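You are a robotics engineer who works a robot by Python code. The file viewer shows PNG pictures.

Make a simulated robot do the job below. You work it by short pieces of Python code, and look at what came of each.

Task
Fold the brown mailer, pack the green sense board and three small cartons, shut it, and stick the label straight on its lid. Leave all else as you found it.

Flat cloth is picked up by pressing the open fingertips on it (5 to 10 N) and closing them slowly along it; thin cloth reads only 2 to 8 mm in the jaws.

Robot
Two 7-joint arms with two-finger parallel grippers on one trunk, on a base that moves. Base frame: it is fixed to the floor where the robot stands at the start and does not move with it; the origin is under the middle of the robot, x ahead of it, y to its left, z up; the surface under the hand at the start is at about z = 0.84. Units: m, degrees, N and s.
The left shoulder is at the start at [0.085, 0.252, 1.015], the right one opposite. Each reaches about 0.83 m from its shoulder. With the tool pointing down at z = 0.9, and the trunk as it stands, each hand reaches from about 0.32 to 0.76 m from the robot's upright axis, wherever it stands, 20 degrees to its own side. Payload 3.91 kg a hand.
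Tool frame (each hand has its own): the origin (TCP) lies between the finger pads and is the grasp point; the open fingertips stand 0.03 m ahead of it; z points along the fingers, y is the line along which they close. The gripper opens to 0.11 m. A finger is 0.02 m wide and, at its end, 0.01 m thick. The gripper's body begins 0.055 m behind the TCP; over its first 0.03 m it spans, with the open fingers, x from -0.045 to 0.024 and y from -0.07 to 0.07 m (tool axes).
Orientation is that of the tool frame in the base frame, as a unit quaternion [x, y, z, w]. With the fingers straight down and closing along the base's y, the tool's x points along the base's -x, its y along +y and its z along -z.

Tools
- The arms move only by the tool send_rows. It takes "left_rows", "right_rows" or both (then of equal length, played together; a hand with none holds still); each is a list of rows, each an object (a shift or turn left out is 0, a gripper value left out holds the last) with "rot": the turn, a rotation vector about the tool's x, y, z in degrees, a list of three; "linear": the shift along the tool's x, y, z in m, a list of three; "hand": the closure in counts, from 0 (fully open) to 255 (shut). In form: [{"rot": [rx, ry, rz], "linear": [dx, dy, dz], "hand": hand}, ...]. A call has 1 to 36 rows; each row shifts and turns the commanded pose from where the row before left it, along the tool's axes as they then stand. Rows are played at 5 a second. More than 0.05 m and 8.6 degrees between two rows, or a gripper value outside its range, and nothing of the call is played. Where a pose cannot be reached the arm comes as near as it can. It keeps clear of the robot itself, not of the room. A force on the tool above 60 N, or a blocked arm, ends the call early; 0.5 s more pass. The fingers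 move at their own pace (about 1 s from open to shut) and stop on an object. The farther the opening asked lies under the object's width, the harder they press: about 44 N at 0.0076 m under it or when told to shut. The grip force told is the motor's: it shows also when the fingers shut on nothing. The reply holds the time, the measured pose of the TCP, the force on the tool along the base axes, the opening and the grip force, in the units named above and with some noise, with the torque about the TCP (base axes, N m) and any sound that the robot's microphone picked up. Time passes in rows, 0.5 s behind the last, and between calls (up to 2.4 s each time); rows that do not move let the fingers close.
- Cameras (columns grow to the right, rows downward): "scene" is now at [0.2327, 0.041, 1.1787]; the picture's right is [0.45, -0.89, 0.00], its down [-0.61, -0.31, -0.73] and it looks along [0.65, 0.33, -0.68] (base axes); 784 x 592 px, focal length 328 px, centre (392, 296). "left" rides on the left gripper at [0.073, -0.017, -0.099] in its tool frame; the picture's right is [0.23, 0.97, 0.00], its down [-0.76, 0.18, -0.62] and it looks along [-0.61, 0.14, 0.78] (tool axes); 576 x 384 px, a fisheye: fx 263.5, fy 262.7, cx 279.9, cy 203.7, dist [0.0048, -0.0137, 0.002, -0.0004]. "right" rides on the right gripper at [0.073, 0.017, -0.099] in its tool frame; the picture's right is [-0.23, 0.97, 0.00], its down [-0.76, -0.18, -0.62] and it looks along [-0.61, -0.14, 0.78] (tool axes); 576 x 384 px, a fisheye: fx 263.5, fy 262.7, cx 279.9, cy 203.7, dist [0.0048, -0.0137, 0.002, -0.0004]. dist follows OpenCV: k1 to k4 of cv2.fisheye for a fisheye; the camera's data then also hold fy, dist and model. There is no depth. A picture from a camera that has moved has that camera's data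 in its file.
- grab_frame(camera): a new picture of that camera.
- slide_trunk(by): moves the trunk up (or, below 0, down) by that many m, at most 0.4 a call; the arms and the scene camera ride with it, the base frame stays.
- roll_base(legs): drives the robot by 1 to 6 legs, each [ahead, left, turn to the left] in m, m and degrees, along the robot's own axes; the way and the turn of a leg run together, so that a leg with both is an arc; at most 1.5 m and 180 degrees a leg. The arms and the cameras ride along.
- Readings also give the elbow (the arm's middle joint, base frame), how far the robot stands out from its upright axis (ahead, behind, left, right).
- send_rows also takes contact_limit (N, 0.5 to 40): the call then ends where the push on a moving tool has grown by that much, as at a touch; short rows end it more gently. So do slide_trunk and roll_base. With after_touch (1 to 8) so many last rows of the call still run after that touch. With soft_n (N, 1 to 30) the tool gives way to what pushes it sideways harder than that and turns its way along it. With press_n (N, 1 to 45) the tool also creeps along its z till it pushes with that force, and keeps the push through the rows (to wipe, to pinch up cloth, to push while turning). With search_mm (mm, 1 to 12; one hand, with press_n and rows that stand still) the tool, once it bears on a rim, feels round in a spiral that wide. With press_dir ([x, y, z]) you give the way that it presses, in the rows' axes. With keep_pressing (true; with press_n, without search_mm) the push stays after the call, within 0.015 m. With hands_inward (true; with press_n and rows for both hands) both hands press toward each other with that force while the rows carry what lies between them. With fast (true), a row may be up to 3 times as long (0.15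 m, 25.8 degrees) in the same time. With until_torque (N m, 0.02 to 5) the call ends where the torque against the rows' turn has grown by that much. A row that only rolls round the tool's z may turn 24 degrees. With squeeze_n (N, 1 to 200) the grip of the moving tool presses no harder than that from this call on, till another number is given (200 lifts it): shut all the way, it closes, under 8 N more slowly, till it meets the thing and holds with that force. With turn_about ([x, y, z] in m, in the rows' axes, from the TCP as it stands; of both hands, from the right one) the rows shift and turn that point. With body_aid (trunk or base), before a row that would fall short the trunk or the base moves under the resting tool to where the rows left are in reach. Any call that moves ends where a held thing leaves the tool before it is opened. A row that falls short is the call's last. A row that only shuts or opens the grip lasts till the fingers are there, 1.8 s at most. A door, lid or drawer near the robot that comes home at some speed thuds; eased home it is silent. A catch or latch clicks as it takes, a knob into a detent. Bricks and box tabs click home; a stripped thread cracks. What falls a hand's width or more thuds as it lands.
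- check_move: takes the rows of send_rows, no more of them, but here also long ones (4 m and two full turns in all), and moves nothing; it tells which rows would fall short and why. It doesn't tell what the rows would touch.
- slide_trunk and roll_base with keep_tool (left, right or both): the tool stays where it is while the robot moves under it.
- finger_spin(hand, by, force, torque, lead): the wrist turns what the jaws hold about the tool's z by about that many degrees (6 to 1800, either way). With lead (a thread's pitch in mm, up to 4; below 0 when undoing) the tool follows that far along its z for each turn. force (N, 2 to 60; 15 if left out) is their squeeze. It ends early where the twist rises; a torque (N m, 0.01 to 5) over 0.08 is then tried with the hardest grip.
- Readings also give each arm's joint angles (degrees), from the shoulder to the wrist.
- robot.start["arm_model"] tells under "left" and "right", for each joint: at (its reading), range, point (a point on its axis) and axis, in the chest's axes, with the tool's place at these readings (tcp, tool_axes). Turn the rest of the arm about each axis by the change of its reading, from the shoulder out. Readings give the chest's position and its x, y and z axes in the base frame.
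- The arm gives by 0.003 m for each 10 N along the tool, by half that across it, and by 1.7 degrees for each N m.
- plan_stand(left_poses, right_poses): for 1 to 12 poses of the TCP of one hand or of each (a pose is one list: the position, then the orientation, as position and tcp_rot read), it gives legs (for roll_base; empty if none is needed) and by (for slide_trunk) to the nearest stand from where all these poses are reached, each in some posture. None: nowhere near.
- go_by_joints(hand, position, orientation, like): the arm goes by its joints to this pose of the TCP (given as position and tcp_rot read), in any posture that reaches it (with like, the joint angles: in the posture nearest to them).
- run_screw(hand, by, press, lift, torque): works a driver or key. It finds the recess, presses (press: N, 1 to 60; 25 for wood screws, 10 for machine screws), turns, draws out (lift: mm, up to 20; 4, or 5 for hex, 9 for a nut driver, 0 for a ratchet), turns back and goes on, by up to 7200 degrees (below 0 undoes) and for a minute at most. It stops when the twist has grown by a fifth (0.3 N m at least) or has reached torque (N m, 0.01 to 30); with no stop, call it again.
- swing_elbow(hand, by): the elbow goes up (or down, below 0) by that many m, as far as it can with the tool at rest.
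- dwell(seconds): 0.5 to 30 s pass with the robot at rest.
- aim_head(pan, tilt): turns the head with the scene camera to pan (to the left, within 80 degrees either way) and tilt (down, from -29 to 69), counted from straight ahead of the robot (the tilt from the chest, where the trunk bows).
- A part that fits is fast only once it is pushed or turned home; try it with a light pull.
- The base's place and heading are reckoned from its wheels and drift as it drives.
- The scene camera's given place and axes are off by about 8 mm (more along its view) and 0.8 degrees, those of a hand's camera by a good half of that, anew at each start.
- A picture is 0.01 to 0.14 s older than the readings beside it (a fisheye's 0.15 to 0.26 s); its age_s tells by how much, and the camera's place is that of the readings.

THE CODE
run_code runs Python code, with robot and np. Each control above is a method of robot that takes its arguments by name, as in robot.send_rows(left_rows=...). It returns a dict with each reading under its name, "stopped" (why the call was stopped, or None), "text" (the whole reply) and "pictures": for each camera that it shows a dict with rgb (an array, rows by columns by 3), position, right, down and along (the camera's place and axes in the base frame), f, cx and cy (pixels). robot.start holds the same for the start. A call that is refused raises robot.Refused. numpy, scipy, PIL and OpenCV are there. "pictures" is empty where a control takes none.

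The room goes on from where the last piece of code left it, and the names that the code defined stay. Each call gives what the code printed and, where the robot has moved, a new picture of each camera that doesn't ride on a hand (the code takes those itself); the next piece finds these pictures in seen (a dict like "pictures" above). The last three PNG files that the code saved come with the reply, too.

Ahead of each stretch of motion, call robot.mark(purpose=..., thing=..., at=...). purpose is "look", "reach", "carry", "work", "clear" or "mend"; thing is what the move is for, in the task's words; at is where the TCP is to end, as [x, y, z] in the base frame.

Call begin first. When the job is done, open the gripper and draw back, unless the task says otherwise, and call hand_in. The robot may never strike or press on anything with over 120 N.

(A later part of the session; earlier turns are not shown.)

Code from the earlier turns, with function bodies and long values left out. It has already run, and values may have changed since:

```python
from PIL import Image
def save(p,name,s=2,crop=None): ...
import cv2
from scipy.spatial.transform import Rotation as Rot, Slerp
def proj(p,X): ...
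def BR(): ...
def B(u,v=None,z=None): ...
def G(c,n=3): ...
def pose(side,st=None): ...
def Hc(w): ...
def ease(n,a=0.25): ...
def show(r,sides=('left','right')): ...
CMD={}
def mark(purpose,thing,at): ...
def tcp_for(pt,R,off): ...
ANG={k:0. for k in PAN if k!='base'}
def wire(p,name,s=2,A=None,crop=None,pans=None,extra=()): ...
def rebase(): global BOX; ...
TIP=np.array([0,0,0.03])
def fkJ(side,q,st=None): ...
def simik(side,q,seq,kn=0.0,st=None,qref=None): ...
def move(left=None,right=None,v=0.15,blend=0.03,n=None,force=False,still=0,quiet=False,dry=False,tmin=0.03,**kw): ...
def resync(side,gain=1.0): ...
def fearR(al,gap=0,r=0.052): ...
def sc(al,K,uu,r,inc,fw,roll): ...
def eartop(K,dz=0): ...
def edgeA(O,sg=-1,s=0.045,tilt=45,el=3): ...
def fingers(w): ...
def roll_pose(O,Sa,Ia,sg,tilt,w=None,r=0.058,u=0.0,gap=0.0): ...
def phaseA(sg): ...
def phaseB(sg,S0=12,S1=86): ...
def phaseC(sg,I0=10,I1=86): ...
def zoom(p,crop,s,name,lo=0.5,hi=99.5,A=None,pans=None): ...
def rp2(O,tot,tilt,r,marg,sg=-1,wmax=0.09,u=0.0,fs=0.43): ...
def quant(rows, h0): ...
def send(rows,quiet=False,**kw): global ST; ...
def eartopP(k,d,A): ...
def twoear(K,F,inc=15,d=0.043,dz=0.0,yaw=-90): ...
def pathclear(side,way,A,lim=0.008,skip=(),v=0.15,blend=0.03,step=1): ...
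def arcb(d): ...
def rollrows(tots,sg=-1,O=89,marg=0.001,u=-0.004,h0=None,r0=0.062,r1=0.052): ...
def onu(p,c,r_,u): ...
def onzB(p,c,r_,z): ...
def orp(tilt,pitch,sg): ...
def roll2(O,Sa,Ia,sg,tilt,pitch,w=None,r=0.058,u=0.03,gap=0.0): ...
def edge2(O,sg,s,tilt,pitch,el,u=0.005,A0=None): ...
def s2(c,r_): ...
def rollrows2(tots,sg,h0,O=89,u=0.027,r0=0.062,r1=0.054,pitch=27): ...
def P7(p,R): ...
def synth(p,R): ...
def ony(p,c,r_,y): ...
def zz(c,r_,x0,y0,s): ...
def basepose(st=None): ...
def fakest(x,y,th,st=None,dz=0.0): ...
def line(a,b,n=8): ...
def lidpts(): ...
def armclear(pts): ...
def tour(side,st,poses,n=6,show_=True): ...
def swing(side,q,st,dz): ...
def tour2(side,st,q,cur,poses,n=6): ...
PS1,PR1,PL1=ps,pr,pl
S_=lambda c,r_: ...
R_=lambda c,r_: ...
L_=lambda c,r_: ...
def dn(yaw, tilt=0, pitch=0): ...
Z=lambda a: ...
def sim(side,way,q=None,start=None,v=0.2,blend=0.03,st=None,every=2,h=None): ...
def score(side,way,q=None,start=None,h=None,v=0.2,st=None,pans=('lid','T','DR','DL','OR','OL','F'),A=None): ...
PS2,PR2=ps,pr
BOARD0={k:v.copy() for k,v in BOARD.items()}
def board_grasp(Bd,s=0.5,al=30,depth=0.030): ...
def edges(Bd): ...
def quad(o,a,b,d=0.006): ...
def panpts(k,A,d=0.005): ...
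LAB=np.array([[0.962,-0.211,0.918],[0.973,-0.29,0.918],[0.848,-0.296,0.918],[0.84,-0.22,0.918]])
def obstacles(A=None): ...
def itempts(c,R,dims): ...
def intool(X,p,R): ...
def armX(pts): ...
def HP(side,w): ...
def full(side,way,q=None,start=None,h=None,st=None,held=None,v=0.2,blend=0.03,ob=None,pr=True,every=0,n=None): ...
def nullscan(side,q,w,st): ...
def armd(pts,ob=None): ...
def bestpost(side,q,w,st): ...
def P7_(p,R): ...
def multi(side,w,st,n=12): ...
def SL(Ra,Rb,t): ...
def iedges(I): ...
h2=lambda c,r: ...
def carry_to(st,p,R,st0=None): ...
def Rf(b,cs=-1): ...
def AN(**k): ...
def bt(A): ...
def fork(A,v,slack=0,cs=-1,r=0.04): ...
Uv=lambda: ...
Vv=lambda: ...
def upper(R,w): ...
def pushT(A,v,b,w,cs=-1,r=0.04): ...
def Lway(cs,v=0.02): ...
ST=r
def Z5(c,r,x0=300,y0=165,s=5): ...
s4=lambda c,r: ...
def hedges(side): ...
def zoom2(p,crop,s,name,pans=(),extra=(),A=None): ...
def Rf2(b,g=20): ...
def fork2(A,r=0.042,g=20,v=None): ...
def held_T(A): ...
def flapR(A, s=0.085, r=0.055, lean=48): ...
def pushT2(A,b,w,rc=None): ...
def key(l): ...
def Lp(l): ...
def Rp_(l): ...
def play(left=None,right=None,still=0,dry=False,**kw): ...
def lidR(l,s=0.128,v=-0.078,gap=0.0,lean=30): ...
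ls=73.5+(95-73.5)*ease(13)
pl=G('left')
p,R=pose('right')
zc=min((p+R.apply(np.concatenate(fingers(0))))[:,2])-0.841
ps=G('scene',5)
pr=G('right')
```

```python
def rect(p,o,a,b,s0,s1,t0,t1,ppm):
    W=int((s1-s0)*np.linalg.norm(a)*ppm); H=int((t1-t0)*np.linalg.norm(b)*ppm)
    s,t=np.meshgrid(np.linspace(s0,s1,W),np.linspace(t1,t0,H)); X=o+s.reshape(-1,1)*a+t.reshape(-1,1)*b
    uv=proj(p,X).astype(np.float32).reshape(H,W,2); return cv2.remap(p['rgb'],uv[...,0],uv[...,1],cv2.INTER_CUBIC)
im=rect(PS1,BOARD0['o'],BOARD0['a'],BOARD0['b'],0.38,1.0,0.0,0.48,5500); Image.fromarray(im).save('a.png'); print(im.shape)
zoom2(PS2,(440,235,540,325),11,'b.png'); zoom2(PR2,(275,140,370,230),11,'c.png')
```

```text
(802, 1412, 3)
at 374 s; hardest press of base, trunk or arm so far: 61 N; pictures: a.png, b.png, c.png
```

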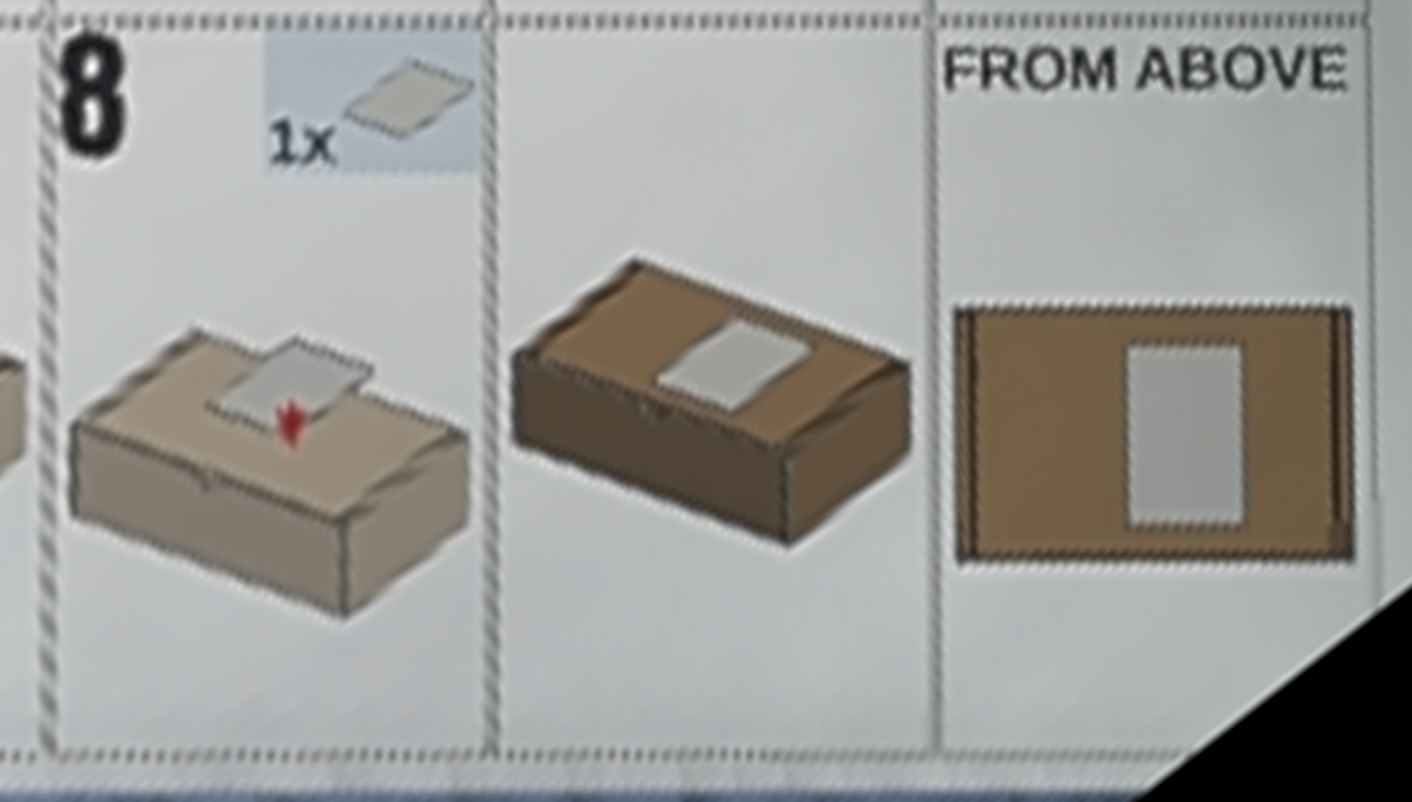

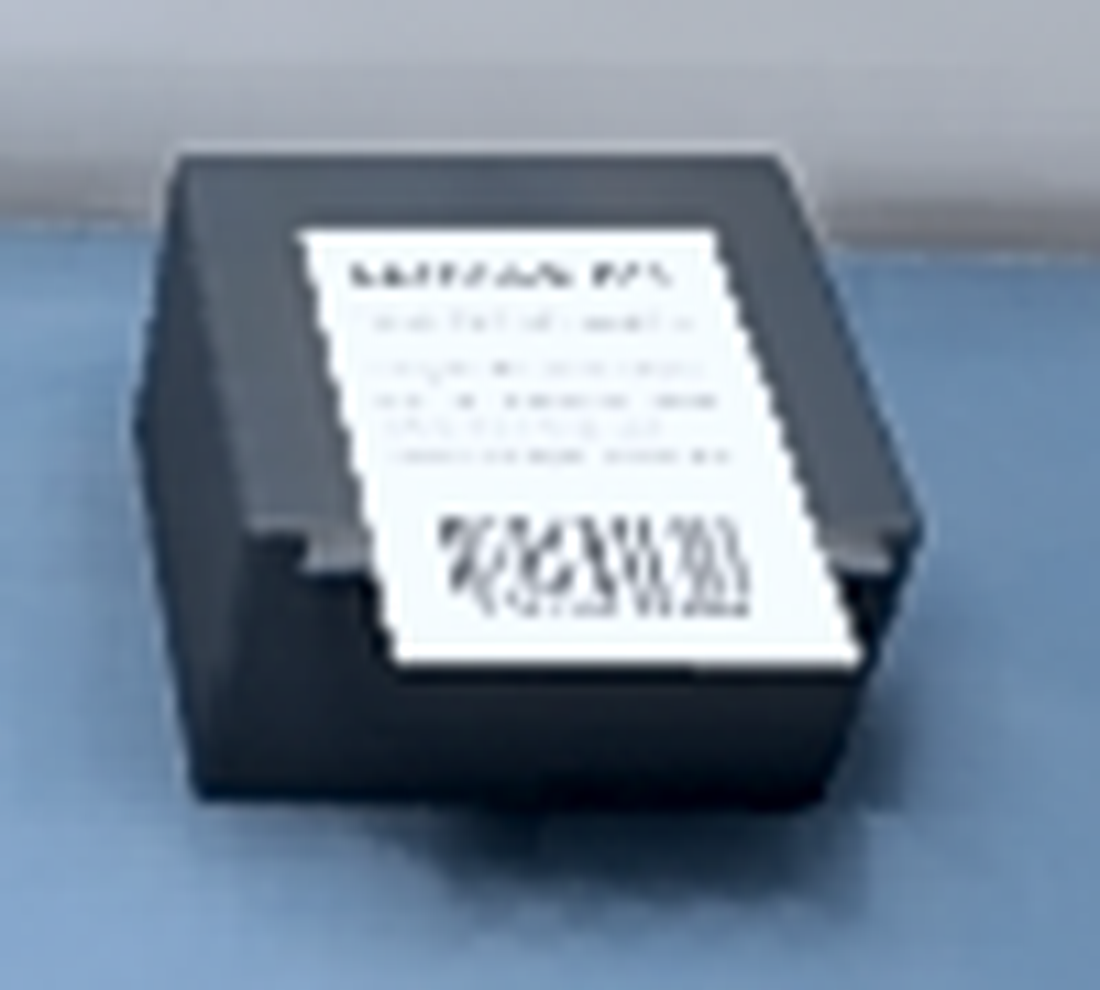

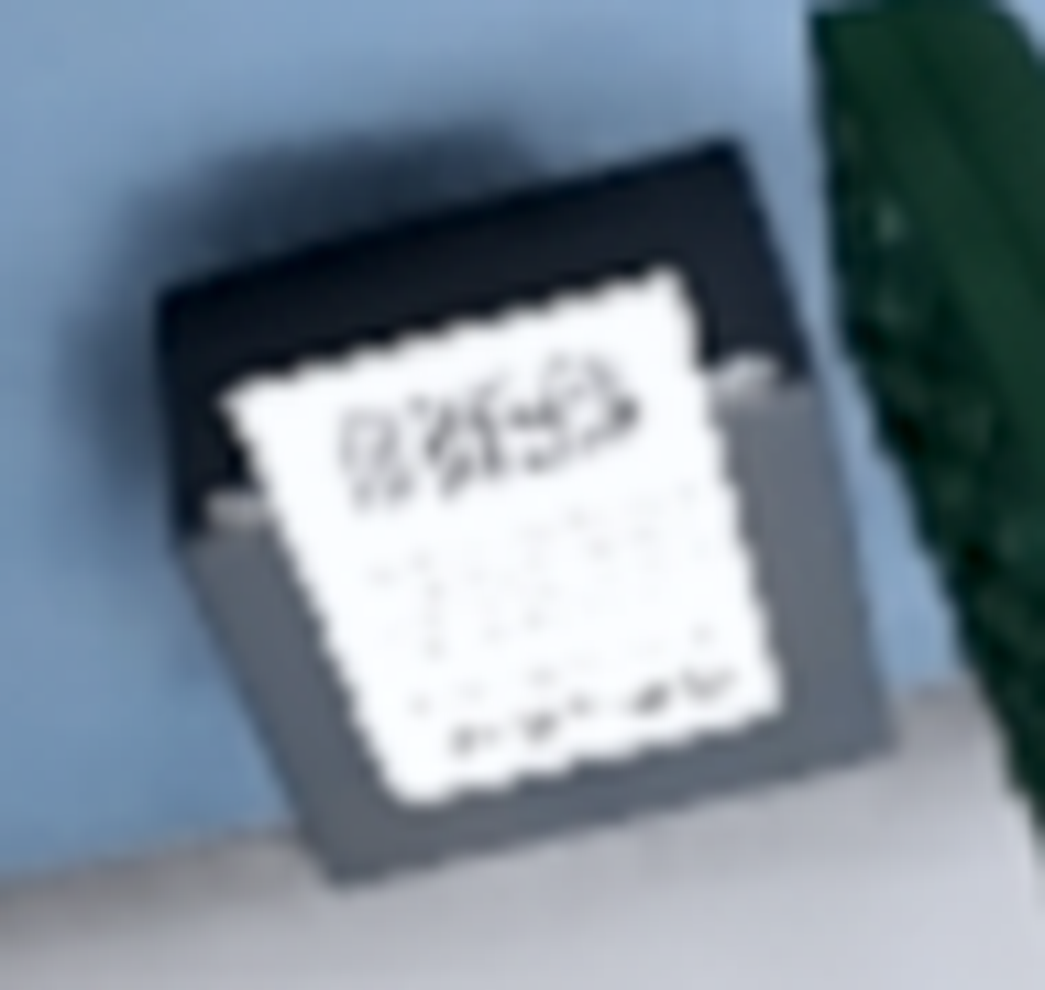

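```python
ANG.update(DL=88,DR=88,T=88); OB=obstacles()
def Rl(psi,th,roll=0):
    # hand yawed psi left of the label's long axis; the label plane dips th toward its far end (label frame: x far, y left)
    return Rot.from_euler('y',th,degrees=True)*Rot.from_euler('x',roll,degrees=True)*Z(psi)*Rot.from_matrix(np.array([[0,0,1],[1,0,0],[0,1,0.]]))
print(Rl(0,0).as_matrix().round(2))
LY=4.0; LF=np.array([0.846,-0.258,0.918])   # label yaw, middle of its front edge
def grasp(psi,th=3,depth=0.017,side=-0.008):
    R=Z(LY)*Rl(psi,th); return tcp_for(LF+Z(LY).apply([depth,side,0.001]),R,TIP),R
for psi in(25,32):
  pg,Rg=grasp(psi); pre=pg-Rg.apply([0,0,0.05])
  for (x,y,th,dz) in[(0.2,-0.2,0,0),(0.2,-0.3,0,0),(0.12,-0.3,0,0),(0.12,-0.4,0,0),(0.2,-0.4,0,0),(0.12,-0.3,0,-0.1),(0.2,-0.3,10,0)]:
    st=fakest(x,y,th,dz=dz); b=bestpost('right',[100,45,-90,95,-20,-30,-20],(pg,Rg),st); print(psi,(x,y,th,dz),b)
```

```text
[[0. 0. 1.]
 [1. 0. 0.]
 [0. 1. 0.]]
25 (0.2, -0.2, 0, 0) (np.float64(0.012), np.float64(0.012), array([  93.,   32., -107.,   90.,  -47.,  -42., -140.]), array([ 0.53, -0.6 ,  1.08]))
25 (0.2, -0.3, 0, 0) (np.float64(0.012), np.float64(0.012), array([  81.,   19.,  -89.,   82.,  -41.,  -38., -161.]), array([ 0.53, -0.63,  1.01]))
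25 (0.12, -0.3, 0, 0) (np.float64(0.008), np.float64(0.009), array([ 101.,    6., -124.,   58.,  -40.,  -40., -120.]), array([ 0.5 , -0.56,  1.1 ]))
25 (0.12, -0.4, 0, 0) (np.float64(0.006), np.float64(0.006), array([  95.,  -11., -120.,   37.,  -38.,  -33., -123.]), array([ 0.47, -0.56,  1.07]))
25 (0.2, -0.4, 0, 0) (np.float64(0.012), np.float64(0.012), array([  78.,    3.,  -85.,   68.,  -41.,  -38., -166.]), array([ 0.53, -0.64,  1.  ]))
25 (0.12, -0.3, 0, -0.1) (np.float64(0.009), np.float64(0.01), array([ 112.,   11., -119.,   72.,  -27.,  -38., -134.]), array([ 0.5 , -0.59,  1.07]))
25 (0.2, -0.3, 10, 0) (np.float64(0.012), np.float64(0.012), array([  70.,   32.,  -77.,   93.,  -40.,  -41., -170.]), array([ 0.54, -0.65,  0.99]))
32 (0.2, -0.2, 0, 0) (np.float64(0.035), np.float64(0.035), array([  88.,   35.,  -99.,   87.,  -61.,  -30., -133.]), array([ 0.51, -0.62,  1.06]))
32 (0.2, -0.3, 0, 0) (np.float64(0.035), np.float64(0.035), array([  75.,   21.,  -79.,   81.,  -47.,  -24., -162.]), array([ 0.51, -0.64,  0.99]))
32 (0.12, -0.3, 0, 0) (np.float64(0.031), np.float64(0.031), array([ 100.,    8., -121.,   55.,  -58.,  -34., -108.]), array([ 0.49, -0.57,  1.1 ]))
32 (0.12, -0.4, 0, 0) (np.float64(0.03), np.float64(0.03), array([  95.,   -9., -120.,   35.,  -56.,  -28., -107.]), array([ 0.48, -0.57,  1.07]))
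32 (0.2, -0.4, 0, 0) (np.float64(0.035), np.float64(0.035), array([  74.,    5.,  -76.,   68.,  -46.,  -25., -169.]), array([ 0.52, -0.65,  0.98]))
32 (0.12, -0.3, 0, -0.1) (np.float64(0.033), np.float64(0.033), array([ 111.,   14., -118.,   70.,  -41.,  -30., -123.]), array([ 0.5 , -0.6 ,  1.06]))
32 (0.2, -0.3, 10, 0) (np.float64(0.035), np.float64(0.035), array([  68.,   34.,  -72.,   92.,  -44.,  -29., -168.]), array([ 0.54, -0.66,  0.98]))
at 374 s; hardest press of base, trunk or arm so far: 61 N; pictures: none, as the robot has not moved
```

```python
PSI=31
pg,Rg=grasp(PSI); pre=pg-Rg.apply([0,0,0.045])
p,R=pose('right'); st=fakest(0.2,-0.22,0)
pc2=np.array([0.44,0.12,1.18]); Rc2=SL(R,Z(-2)*Rl(25,15),0.35)
way0=[(p+[0,-0.01,0.04],R),(pc2,Rc2,Hc(0.035))]
q0,_,_,_=full('right',way0,blend=0.04)
# the drive
b=basepose(); worst={}
for t in np.linspace(0,1,15):
    s_=fakest(*(b+(np.array([0.2,-0.22,0])-b)*t))
    for side,q,w in(('right',q0,(pc2,Rc2)),('left',ST['left_joint angles'],pose('left'))):
        a=carry_to(s_,*w); X,rad=armX(fkJ(side,q,s_)[2]); H=a[0]+a[1].apply(HP(side,0.03))
        for k,T in OB.items(): worst[side,k]=min(worst.get((side,k),9),(T.query(X)[0]-rad).min(),T.query(H)[0].min())
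print({k:round(v,3) for k,v in worst.items() if v<0.12})
s0=carry_to(st,pc2,Rc2); print(s0[0])
way1=[(np.array([0.77,-0.52,1.08]),SL(s0[1],Rg,0.55)),(np.array([0.80,-0.42,0.95]),SL(s0[1],Rg,0.95)),(pre+[-0.005,-0.03,0.004],Rg),(pre,Rg),(pg,Rg)]
q1,_,_,_=full('right',way1,q=q0,start=s0,st=st,h=Hc(0.035),blend=0.04,every=1)
```

```text
right 12 rows {'hand-lid': (8, 0), 'hand-tray': (37, 0)} jm 28 err 0.000 q [135.  75. -89. 114. -70.  70. -54.] elb [ 0.12 -0.13  1.23]
{('right', 'board'): np.float64(0.036), ('left', 'board'): np.float64(0.04)}
[ 0.6693 -0.5211  1.18  ]
    0 [ 0.676 -0.521  1.173] [133.  75. -89. 115. -71.  68. -55.] elb [ 0.36 -0.78  1.22] {}
    1 [ 0.689 -0.521  1.161] [131.  76. -90. 115. -75.  62. -57.] elb [ 0.36 -0.79  1.22] {}
    2 [ 0.707 -0.521  1.142] [128.  76. -92. 116. -79.  53. -60.] elb [ 0.36 -0.79  1.21] {}
    3 [ 0.731 -0.52   1.119] [123.  77. -94. 116. -85.  42. -64.] elb [ 0.36 -0.79  1.2 ] {}
    4 [ 0.755 -0.52   1.095] [119.  76. -96. 114. -91.  29. -67.] elb [ 0.36 -0.79  1.19] {}
    5 [ 0.772 -0.511  1.069] [ 114.   73.  -98.  112. -103.   18.  -63.] elb [ 0.38 -0.78  1.18] {}
    6 [ 0.779 -0.49   1.04 ] [ 102.   71.  -91.  112. -131.   13.  -42.] elb [ 0.39 -0.77  1.16] {}
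    7 [ 0.786 -0.468  1.012] [  82.   66.  -75.  110. -155.   12.  -30.] elb [ 0.4  -0.76  1.11] {}
    8 [ 0.792 -0.446  0.983] [  64.   58.  -58.  107. -163.   11.  -34.] elb [ 0.4  -0.74  1.05] {}
    9 [ 0.798 -0.422  0.956] [  54.   49.  -48.  103. -163.    8.  -47.] elb [ 0.39 -0.71  0.99] {}
    10 [ 0.799 -0.39   0.942] [  49.   42.  -43.  101. -163.    9.  -56.] elb [ 0.39 -0.68  0.96] {}
    11 [ 0.798 -0.355  0.931] [  47.   35.  -41.  100. -163.   10.  -63.] elb [ 0.39 -0.64  0.93] {'arm-bench': 22}
    12 [ 0.801 -0.321  0.924] [  46.   28.  -40.   97. -163.   11.  -69.] elb [ 0.39 -0.61  0.91] {'arm-board': 37, 'hand-board': 38, 'hand-disp': 27, 'arm-bench': 8}
    13 [ 0.816 -0.299  0.922] [  48.   24.  -40.   93. -163.   11.  -71.] elb [ 0.41 -0.59  0.91] {'arm-board': 23, 'hand-board': 26, 'hand-disp': 16, 'arm-bench': 6}
    14 [ 0.831 -0.288  0.921] [  51.   22.  -42.   89. -163.   10.  -71.] elb [ 0.42 -0.57  0.91] {'arm-board': 19, 'hand-board': 29, 'hand-disp': 15, 'arm-bench': 7}
    15 [ 0.839 -0.282  0.92 ] [  52.   20.  -42.   87. -163.   10.  -71.] elb [ 0.43 -0.57  0.92] {'arm-board': 17, 'hand-board': 33, 'hand-disp': 15, 'arm-bench': 8}
right 16 rows {'arm-board': (17, 15), 'arm-bench': (6, 13), 'hand-board': (26, 13), 'hand-disp': (15, 15)} jm 1 err 0.000 q [  52.   20.  -42.   87. -163.   10.  -71.] elb [ 0.43 -0.57  0.92]
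at 374 s; hardest press of base, trunk or arm so far: 61 N; pictures: none, as the robot has not moved
```

```python
def Rl(psi,th,roll=0):
    return Rot.from_euler('y',th,degrees=True)*Rot.from_euler('x',roll,degrees=True)*Z(psi)*Rot.from_matrix(np.array([[0,0,1],[-1,0,0],[0,-1,0.]]))
pg,Rg=grasp(PSI); pre=pg-Rg.apply([0,0,0.045])
L=nullscan('right',[88,35,-99,87,-61,-30,47],(pg,Rg),st)
for a in sorted(L,key=lambda a:a[1][3][2])[::3]: print(a[0].round(0),a[1][3].round(2),round(armd(a[1]),3))
qg=min(L,key=lambda a:abs(a[1][3][2]-1.06))[0]
for pcw,Rcw in[(np.array([0.76,-0.53,1.20]),Z(0)*Rl(25,8)),(np.array([0.72,-0.50,1.21]),Z(0)*Rl(31,8)),(np.array([0.72,-0.55,1.21]),Z(0)*Rl(20,15))]:
    way=[(pre,Rg),(pre+[-0.005,-0.04,0.01],Rg),(np.array([0.80,-0.45,0.98]),Rg),(np.array([0.78,-0.52,1.10]),SL(Rg,Rcw,0.6)),(pcw,Rcw)]
    full('right',way,q=qg,start=(pg,Rg),st=st,h=Hc(0.035),blend=0.04,every=3)
```

```text
[  43.    6.  -21.   87.   54.  -22. -128.] [ 0.4  -0.49  0.88] 0.002
[  46.   13.  -30.   87.   46.  -15. -111.] [ 0.41 -0.53  0.89] 0.009
[ 49.  17. -37.  87.  33. -12. -92.] [ 0.42 -0.55  0.91] 0.014
[ 52.  20. -42.  87.  19. -10. -74.] [ 0.43 -0.57  0.92] 0.017
[ 54.  22. -46.  87.   4.  -9. -56.] [ 0.44 -0.58  0.92] 0.02
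[ 56.  24. -50.  87. -11. -10. -38.] [ 0.44 -0.58  0.93] 0.022
[ 59.  26. -54.  87. -25. -11. -20.] [ 0.45 -0.59  0.94] 0.024
[ 63.  28. -61.  87. -39. -13.  -1.] [ 0.46 -0.6   0.96] 0.025
[ 69.  30. -70.  87. -49. -17.  16.] [ 0.48 -0.61  0.98] 0.027
[ 78.  32. -84.  87. -55. -24.  31.] [ 0.5  -0.62  1.02] 0.03
[  88.   32. -100.   87.  -56.  -32.   43.] [ 0.52 -0.62  1.06] 0.031
[  99.   29. -116.   87.  -54.  -40.   53.] [ 0.54 -0.61  1.1 ] 0.031
[ 108.   23. -132.   87.  -49.  -49.   63.] [ 0.56 -0.58  1.14] 0.031
    0 [ 0.83  -0.288  0.921] [  88.   34. -100.   89.  -55.  -33.   42.] elb [ 0.52 -0.63  1.06] {'arm-board': 27, 'hand-board': 28, 'hand-disp': 15, 'arm-bench': 28}
    3 [ 0.798 -0.365  0.94 ] [  89.   48. -100.  101.  -60.  -31.   45.] elb [ 0.47 -0.7   1.08] {}
    6 [ 0.797 -0.461  0.999] [ 93.  63. -96. 105. -69. -20.  58.] elb [ 0.42 -0.75  1.12] {}
    9 [ 0.78  -0.517  1.098] [ 116.   74. -107.  115.  -34.  -13.   34.] elb [ 0.37 -0.78  1.18] {}
    12 [ 0.762 -0.529  1.189] [ 160.   75. -139.  121.    9.  -15.    5.] elb [ 0.34 -0.79  1.25] {}
right 14 rows {'arm-board': (26, 1), 'hand-board': (28, 0), 'hand-disp': (15, 0), 'arm-bench': (28, 0)} jm 5 err 0.000 q [ 165.   74. -142.  121.   13.  -15.    3.] elb [ 0.34 -0.79  1.26]
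    0 [ 0.83  -0.288  0.921] [  88.   34. -100.   89.  -55.  -33.   42.] elb [ 0.52 -0.63  1.06] {'arm-board': 28, 'hand-board': 28, 'hand-disp': 15, 'arm-bench': 28}
    3 [ 0.798 -0.36   0.938] [  88.   47. -100.  100.  -60.  -31.   45.] elb [ 0.48 -0.69  1.08] {}
    6 [ 0.798 -0.457  0.993] [ 92.  62. -96. 104. -72. -20.  61.] elb [ 0.42 -0.75  1.12] {}
    9 [ 0.781 -0.513  1.09 ] [108.  74. -99. 113. -52.  -9.  50.] elb [ 0.37 -0.78  1.17] {}
    12 [ 0.735 -0.505  1.183] [ 166.   76. -146.  125.   -4.  -11.   18.] elb [ 0.33 -0.79  1.25] {}
right 15 rows {'arm-board': (26, 1), 'hand-board': (27, 1), 'hand-disp': (15, 0), 'arm-bench': (28, 0)} jm 1 err 0.030 q [ 166.   73. -146.  126.   -5.  -14.   21.] elb [ 0.34 -0.78  1.26]
    0 [ 0.83  -0.288  0.921] [  88.   34. -100.   89.  -55.  -33.   42.] elb [ 0.52 -0.63  1.06] {'arm-board': 28, 'hand-board': 28, 'hand-disp': 15, 'arm-bench': 28}
    3 [ 0.798 -0.361  0.939] [  88.   47. -100.  100.  -60.  -31.   45.] elb [ 0.48 -0.69  1.08] {}
    6 [ 0.798 -0.457  0.994] [ 93.  62. -96. 105. -68. -21.  57.] elb [ 0.42 -0.75  1.12] {}
    9 [ 0.781 -0.514  1.091] [ 125.   73. -116.  116.  -20.  -16.   24.] elb [ 0.38 -0.78  1.2 ] {}
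    12 [ 0.735 -0.543  1.183] [ 162.   76. -143.  124.   18.  -20.   -2.] elb [ 0.33 -0.79  1.24] {}
right 15 rows {'arm-board': (26, 1), 'hand-board': (27, 1), 'hand-disp': (15, 0), 'arm-bench': (28, 0)} jm 4 err 0.067 q [ 162.   75. -143.  124.   19.  -23.   -2.] elb [ 0.34 -0.79  1.24]
at 374 s; hardest press of base, trunk or arm so far: 61 N; pictures: none, as the robot has not moved
```

```python
for pcw,Rcw,via in[(np.array([0.80,-0.38,1.21]),Rl(25,5),[0.815,-0.38,1.05]),(np.array([0.78,-0.34,1.215]),Rl(20,5),[0.815,-0.39,1.07]),(np.array([0.74,-0.30,1.22]),Rl(15,5),[0.815,-0.39,1.10])]:
    way=[(pre+[0.02,0,0.02],Rg),(np.array([0.81,-0.35,0.97]),Rg),(np.array(via),SL(Rg,Rcw,0.3)),(np.array([0.80,-0.385,1.19]),SL(Rg,Rcw,0.7)),(pcw,Rcw)]
    full('right',way,q=qg,start=(pg,Rg),st=st,h=Hc(0.035),blend=0.04,every=2)
```

```text
0 [ 0.834 -0.29   0.928] [  89.   34. -100.   89.  -54.  -32.   42.] elb [ 0.52 -0.63  1.06] {'arm-board': 33, 'hand-board': 34, 'hand-disp': 8, 'arm-bench': 35}
    2 [ 0.814 -0.337  0.963] [  92.   44. -100.  100.  -52.  -31.   40.] elb [ 0.49 -0.68  1.09] {'hand-disp': 30}
    4 [ 0.813 -0.371  1.026] [ 102.   51. -102.  107.  -39.  -29.   33.] elb [ 0.48 -0.71  1.13] {}
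    6 [ 0.81  -0.382  1.099] [ 115.   54. -107.  113.  -21.  -31.   24.] elb [ 0.47 -0.72  1.19] {}
    8 [ 0.802 -0.384  1.172] [ 130.   54. -112.  117.   -3.  -33.   16.] elb [ 0.46 -0.72  1.24] {}
    10 [ 0.8  -0.38  1.21] [ 138.   52. -114.  118.    7.  -37.   13.] elb [ 0.46 -0.72  1.27] {}
right 11 rows {'arm-board': (33, 0), 'hand-board': (34, 0), 'hand-disp': (2, 1), 'arm-bench': (35, 0)} jm 26 err 0.000 q [ 138.   52. -114.  118.    7.  -37.   13.] elb [ 0.46 -0.72  1.27]
    0 [ 0.834 -0.29   0.927] [  89.   34. -100.   89.  -55.  -32.   42.] elb [ 0.52 -0.63  1.06] {'arm-board': 33, 'hand-board': 34, 'hand-disp': 8, 'arm-bench': 34}
    2 [ 0.814 -0.336  0.961] [  92.   44. -100.   99.  -52.  -31.   40.] elb [ 0.5  -0.68  1.09] {'hand-disp': 28}
    4 [ 0.813 -0.372  1.025] [ 102.   51. -102.  107.  -39.  -30.   32.] elb [ 0.48 -0.71  1.13] {}
    6 [ 0.812 -0.389  1.097] [ 115.   54. -107.  113.  -21.  -32.   23.] elb [ 0.47 -0.72  1.19] {}
    8 [ 0.802 -0.385  1.172] [ 130.   54. -111.  118.   -2.  -37.   15.] elb [ 0.46 -0.72  1.24] {}
    10 [ 0.784 -0.35   1.21 ] [ 137.   47. -111.  122.   10.  -50.   12.] elb [ 0.48 -0.69  1.28] {}
right 12 rows {'arm-board': (33, 0), 'hand-board': (34, 0), 'hand-disp': (2, 1), 'arm-bench': (34, 0)} jm 21 err 0.000 q [ 138.   45. -111.  123.   12.  -53.   12.] elb [ 0.49 -0.69  1.28]
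    0 [ 0.834 -0.289  0.927] [  89.   34. -100.   89.  -55.  -32.   42.] elb [ 0.52 -0.63  1.06] {'arm-board': 33, 'hand-board': 34, 'hand-disp': 9, 'arm-bench': 34}
    2 [ 0.816 -0.329  0.957] [  92.   42. -100.   98.  -52.  -31.   40.] elb [ 0.5  -0.67  1.08] {'hand-disp': 21}
    4 [ 0.812 -0.364  1.017] [ 100.   50. -102.  107.  -40.  -31.   33.] elb [ 0.48 -0.7   1.13] {}
    6 [ 0.814 -0.386  1.088] [ 113.   53. -106.  112.  -23.  -32.   24.] elb [ 0.47 -0.72  1.18] {}
    8 [ 0.805 -0.387  1.16 ] [ 128.   53. -111.  118.   -3.  -40.   15.] elb [ 0.47 -0.72  1.23] {}
    10 [ 0.776 -0.351  1.202] [ 135.   47. -110.  124.    9.  -55.   12.] elb [ 0.48 -0.69  1.27] {}
    12 [ 0.746 -0.309  1.217] [ 138.   39. -108.  128.   15.  -68.   13.] elb [ 0.51 -0.66  1.29] {}
right 14 rows {'arm-board': (33, 0), 'hand-board': (34, 0), 'hand-disp': (1, 1), 'arm-bench': (34, 0)} jm 16 err 0.000 q [ 138.   37. -107.  128.   16.  -71.   14.] elb [ 0.51 -0.65  1.3 ]
at 374 s; hardest press of base, trunk or arm so far: 61 N; pictures: none, as the robot has not moved
```

```python
pcw,Rcw=np.array([0.79,-0.37,1.21]),Rl(23,5)
qc=simik('right',[138,50,-113,119,8,-42,12],[(pcw,Rcw)]*3,st=st)[-1][0]; print(qc.round(0))
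pcb,Rcb=carry_to(ST,pcw,Rcw,st); print(pcb)
p,R=pose('right'); plift=p+[0,-0.015,0.07]
q0=simik('right',ST['right_joint angles'],line((p,R),(plift,R),4))[-1][0]
for t in np.linspace(0,1,9):
    q=q0+(qc-q0)*t; tc,Rt,pts,J=fkJ('right',q); X,rad=armX(pts); H=tc+HP('right',0.03)@Rt.T
    print(round(t,2),tc.round(3),{k:(int(1e3*(T.query(X)[0]-rad).min()),int(1e3*T.query(H)[0].min())) for k,T in OB.items() if k in('board','lid')})
worst={}
for t in np.linspace(0,1,15):
    s_=fakest(*(b+(np.array([0.2,-0.22,0])-b)*t))
    for side,q,w in(('right',qc,(pcb,Rcb)),('left',ST['left_joint angles'],pose('left'))):
        a=carry_to(s_,*w); X,rad=armX(fkJ(side,q,s_)[2]); H=a[0]+a[1].apply(HP(side,0.03))
        for k,T in OB.items(): worst[side,k]=min(worst.get((side,k),9),(T.query(X)[0]-rad).min(),T.query(H)[0].min())
print({k:round(v,3) for k,v in worst.items() if v<0.12})
def place(th,up=0.0):
    R=BR()*Rl(PSI,th); far=B(0.060,-0.020,0.0805+up); tip=far+(BR()*Rot.from_euler('y',th,degrees=True)).apply([-0.099,-0.008,0]); return tcp_for(tip,R,TIP),R
for th in(10,14):
    full('right',[place(th,0.08),place(th)],q=qc,start=(pcb,Rcb),h=255,blend=0.05,every=3)
```

```text
[ 138.   51. -113.  121.    8.  -43.   12.]
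[0.5661 0.2666 1.21  ]
0.0 [0.465 0.36  1.019] {'board': (256, 271), 'lid': (215, 67)}
0.12 [0.459 0.387 1.053] {'board': (261, 280), 'lid': (224, 100)}
0.25 [0.462 0.405 1.091] {'board': (267, 286), 'lid': (233, 139)}
0.38 [0.472 0.412 1.13 ] {'board': (273, 290), 'lid': (241, 162)}
0.5 [0.491 0.405 1.165] {'board': (279, 291), 'lid': (249, 179)}
0.62 [0.513 0.387 1.193] {'board': (285, 294), 'lid': (257, 195)}
0.75 [0.537 0.356 1.21 ] {'board': (291, 264), 'lid': (265, 210)}
0.88 [0.556 0.315 1.216] {'board': (298, 242), 'lid': (273, 223)}
1.0 [0.566 0.267 1.21 ] {'board': (305, 233), 'lid': (280, 231)}
{('right', 'board'): np.float64(0.037), ('left', 'board'): np.float64(0.04)}
    0 [0.561 0.273 1.202] [ 137.   50. -113.  122.    7.  -44.   13.] elb [ 0.23 -0.06  1.27] {}
    3 [0.516 0.324 1.138] [ 128.   45. -113.  130.   -2.  -56.   18.] elb [ 0.26 -0.04  1.24] {}
    6 [0.465 0.383 1.065] [ 117.   35. -115.  133.  -11.  -69.   21.] elb [0.31 0.01 1.19] {}
    9 [0.436 0.417 0.978] [ 105.   27. -120.  128.  -23.  -75.   25.] elb [0.32 0.05 1.13] {'hand-lid': 37, 'hand-tray': 25}
right 12 rows {'hand-lid': (6, 11), 'hand-tray': (9, 11)} jm 11 err 0.000 q [ 101.   26. -122.  124.  -28.  -74.   27.] elb [0.32 0.05 1.11]
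    0 [0.56  0.274 1.201] [ 137.   50. -113.  122.    8.  -44.   13.] elb [ 0.23 -0.06  1.27] {}
    3 [0.51  0.332 1.133] [ 128.   44. -113.  130.    0.  -56.   18.] elb [ 0.27 -0.03  1.24] {}
    6 [0.455 0.397 1.055] [ 117.   33. -115.  134.   -7.  -69.   22.] elb [0.31 0.02 1.2 ] {}
    9 [0.438 0.417 0.964] [ 105.   27. -120.  127.  -20.  -72.   26.] elb [0.32 0.05 1.13] {'hand-lid': 26, 'hand-tray': 24}
right 11 rows {'hand-lid': (14, 10), 'hand-tray': (19, 10)} jm 10 err 0.000 q [ 103.   27. -121.  126.  -22.  -72.   27.] elb [0.32 0.05 1.12]
at 374 s; hardest press of base, trunk or arm so far: 61 N; pictures: none, as the robot has not moved
```

```python
mark('clear','lid of the mailer',plift)
r=move(right=[(p+[0,-0.005,0.05],R,Hc(0.035))],v=0.1,quiet=True)
mark('reach','label',pg)
r=robot.go_by_joints(hand='right',position=[float(a) for a in pcb],orientation=[float(a) for a in Rcb.as_quat()],like=[float(a) for a in qc]); ST=r; show(r,['right']); resync('right'); print(r['stopped'],r['right_elbow'])
ps=G('scene',6); PSc=ps; zoom2(ps,(300,260,520,425),5.5,'s.png'); zoom2(ps,(300,260,520,425),5.5,'s2.png',pans=['lid','F','SL','SR'])
```

```text
right p [0.5657, 0.2681, 1.2106] B [ 0.0729 -0.1867  0.3696] F [-0.7, -0.1, -0.6] T [-0.02, 0.03, -0.01] w 0.0348 g 0.1 q [133.4, 51.3, -108.3, 120.9, 9.5, -43.6, 8.4]
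   >> hardest press of base, trunk or arm so far: 61 N | stops so far: 2, the hardest at 63 N
None [0.2338, -0.0631, 1.2588]
at 379 s; hardest press of base, trunk or arm so far: 61 N; pictures: scene, s.png, s2.png
```

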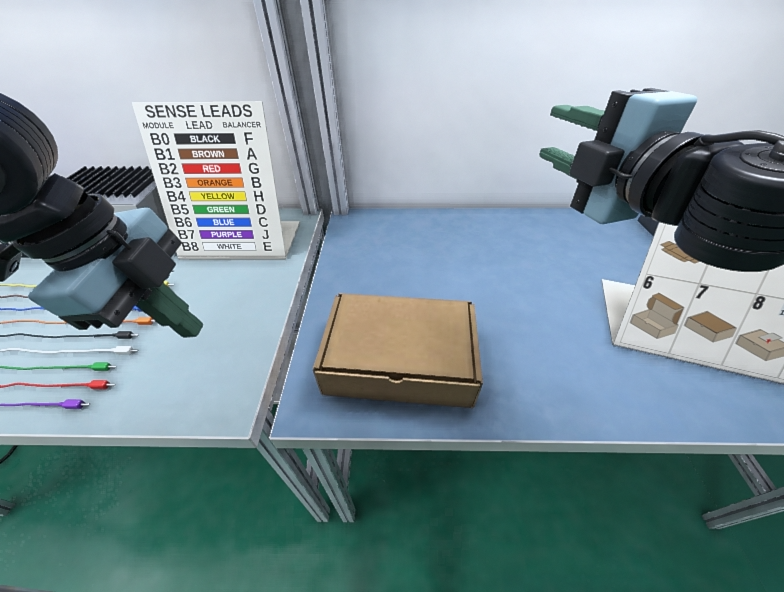

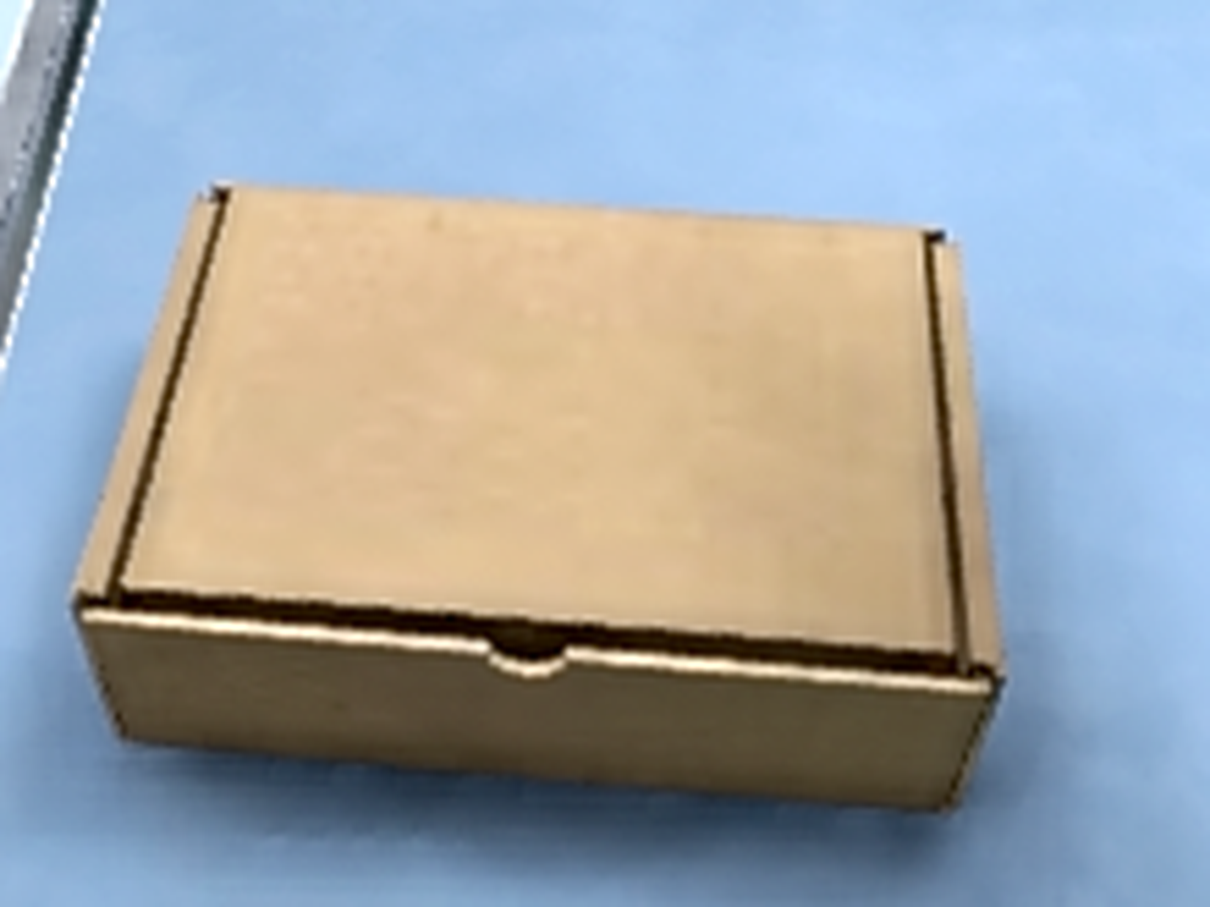

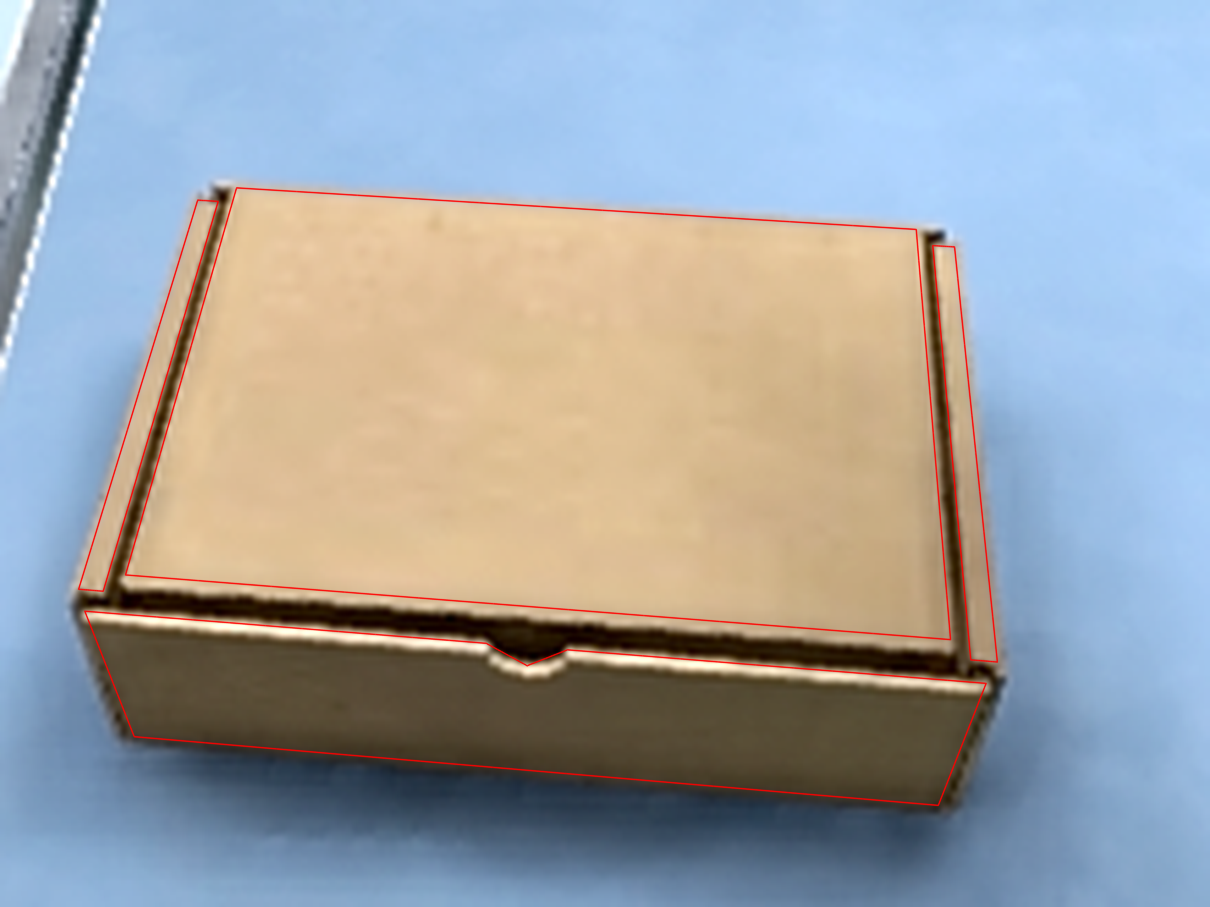

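```python
b=basepose(); turn=0-b[2]; d=Z(-(b[2]+turn/2)).apply(np.r_[np.array([0.195,-0.22])-b[:2],0])[:2]; print(d,turn)
r=robot.roll_base(legs=[[float(d[0]),float(d[1]),float(turn)]]); ST=r; show(r); print(r['stopped'],basepose())
resync('left'); resync('right')
ps=G('scene',6); PSd=ps; LE=lambda:list(zip(LAB,np.roll(LAB,1,0)))
wire(ps,'s.png',2,pans=['lid','F'],extra=edges(BOARD0)+LE()); pr=G('right'); wire(pr,'r.png',2,pans=[],extra=edges(BOARD0)+LE()); pl=G('left'); wire(pl,'l.png',2,pans=[],extra=edges(BOARD0)+LE()); PLd=pl
```

```text
[ 0.225  -0.6541] 2.1
left p [0.5971, 0.0577, 1.0812] B [ 0.1127 -0.3957  0.2402] F [0.5, -0.3, -0.4] T [0.05, -0.01, -0.01] w 0.0001 g 34.0 q [109.4, 68.6, -71.3, 125.4, 101.6, -91.3, -32.6]
right p [0.7994, -0.3655, 1.2095] B [ 0.3318 -0.8104  0.3685] F [-0.4, -0.2, -0.8] T [-0.04, 0.03, -0.01] w 0.0348 g 0.1 q [133.4, 51.3, -108.3, 120.9, 9.6, -43.6, 8.4]
   >> hardest press of base, trunk or arm so far: 61 N | stops so far: 2, the hardest at 63 N
None [ 0.2048 -0.227   1.    ]
at 385 s; hardest press of base, trunk or arm so far: 61 N; pictures: scene, s.png, r.png, l.png
```

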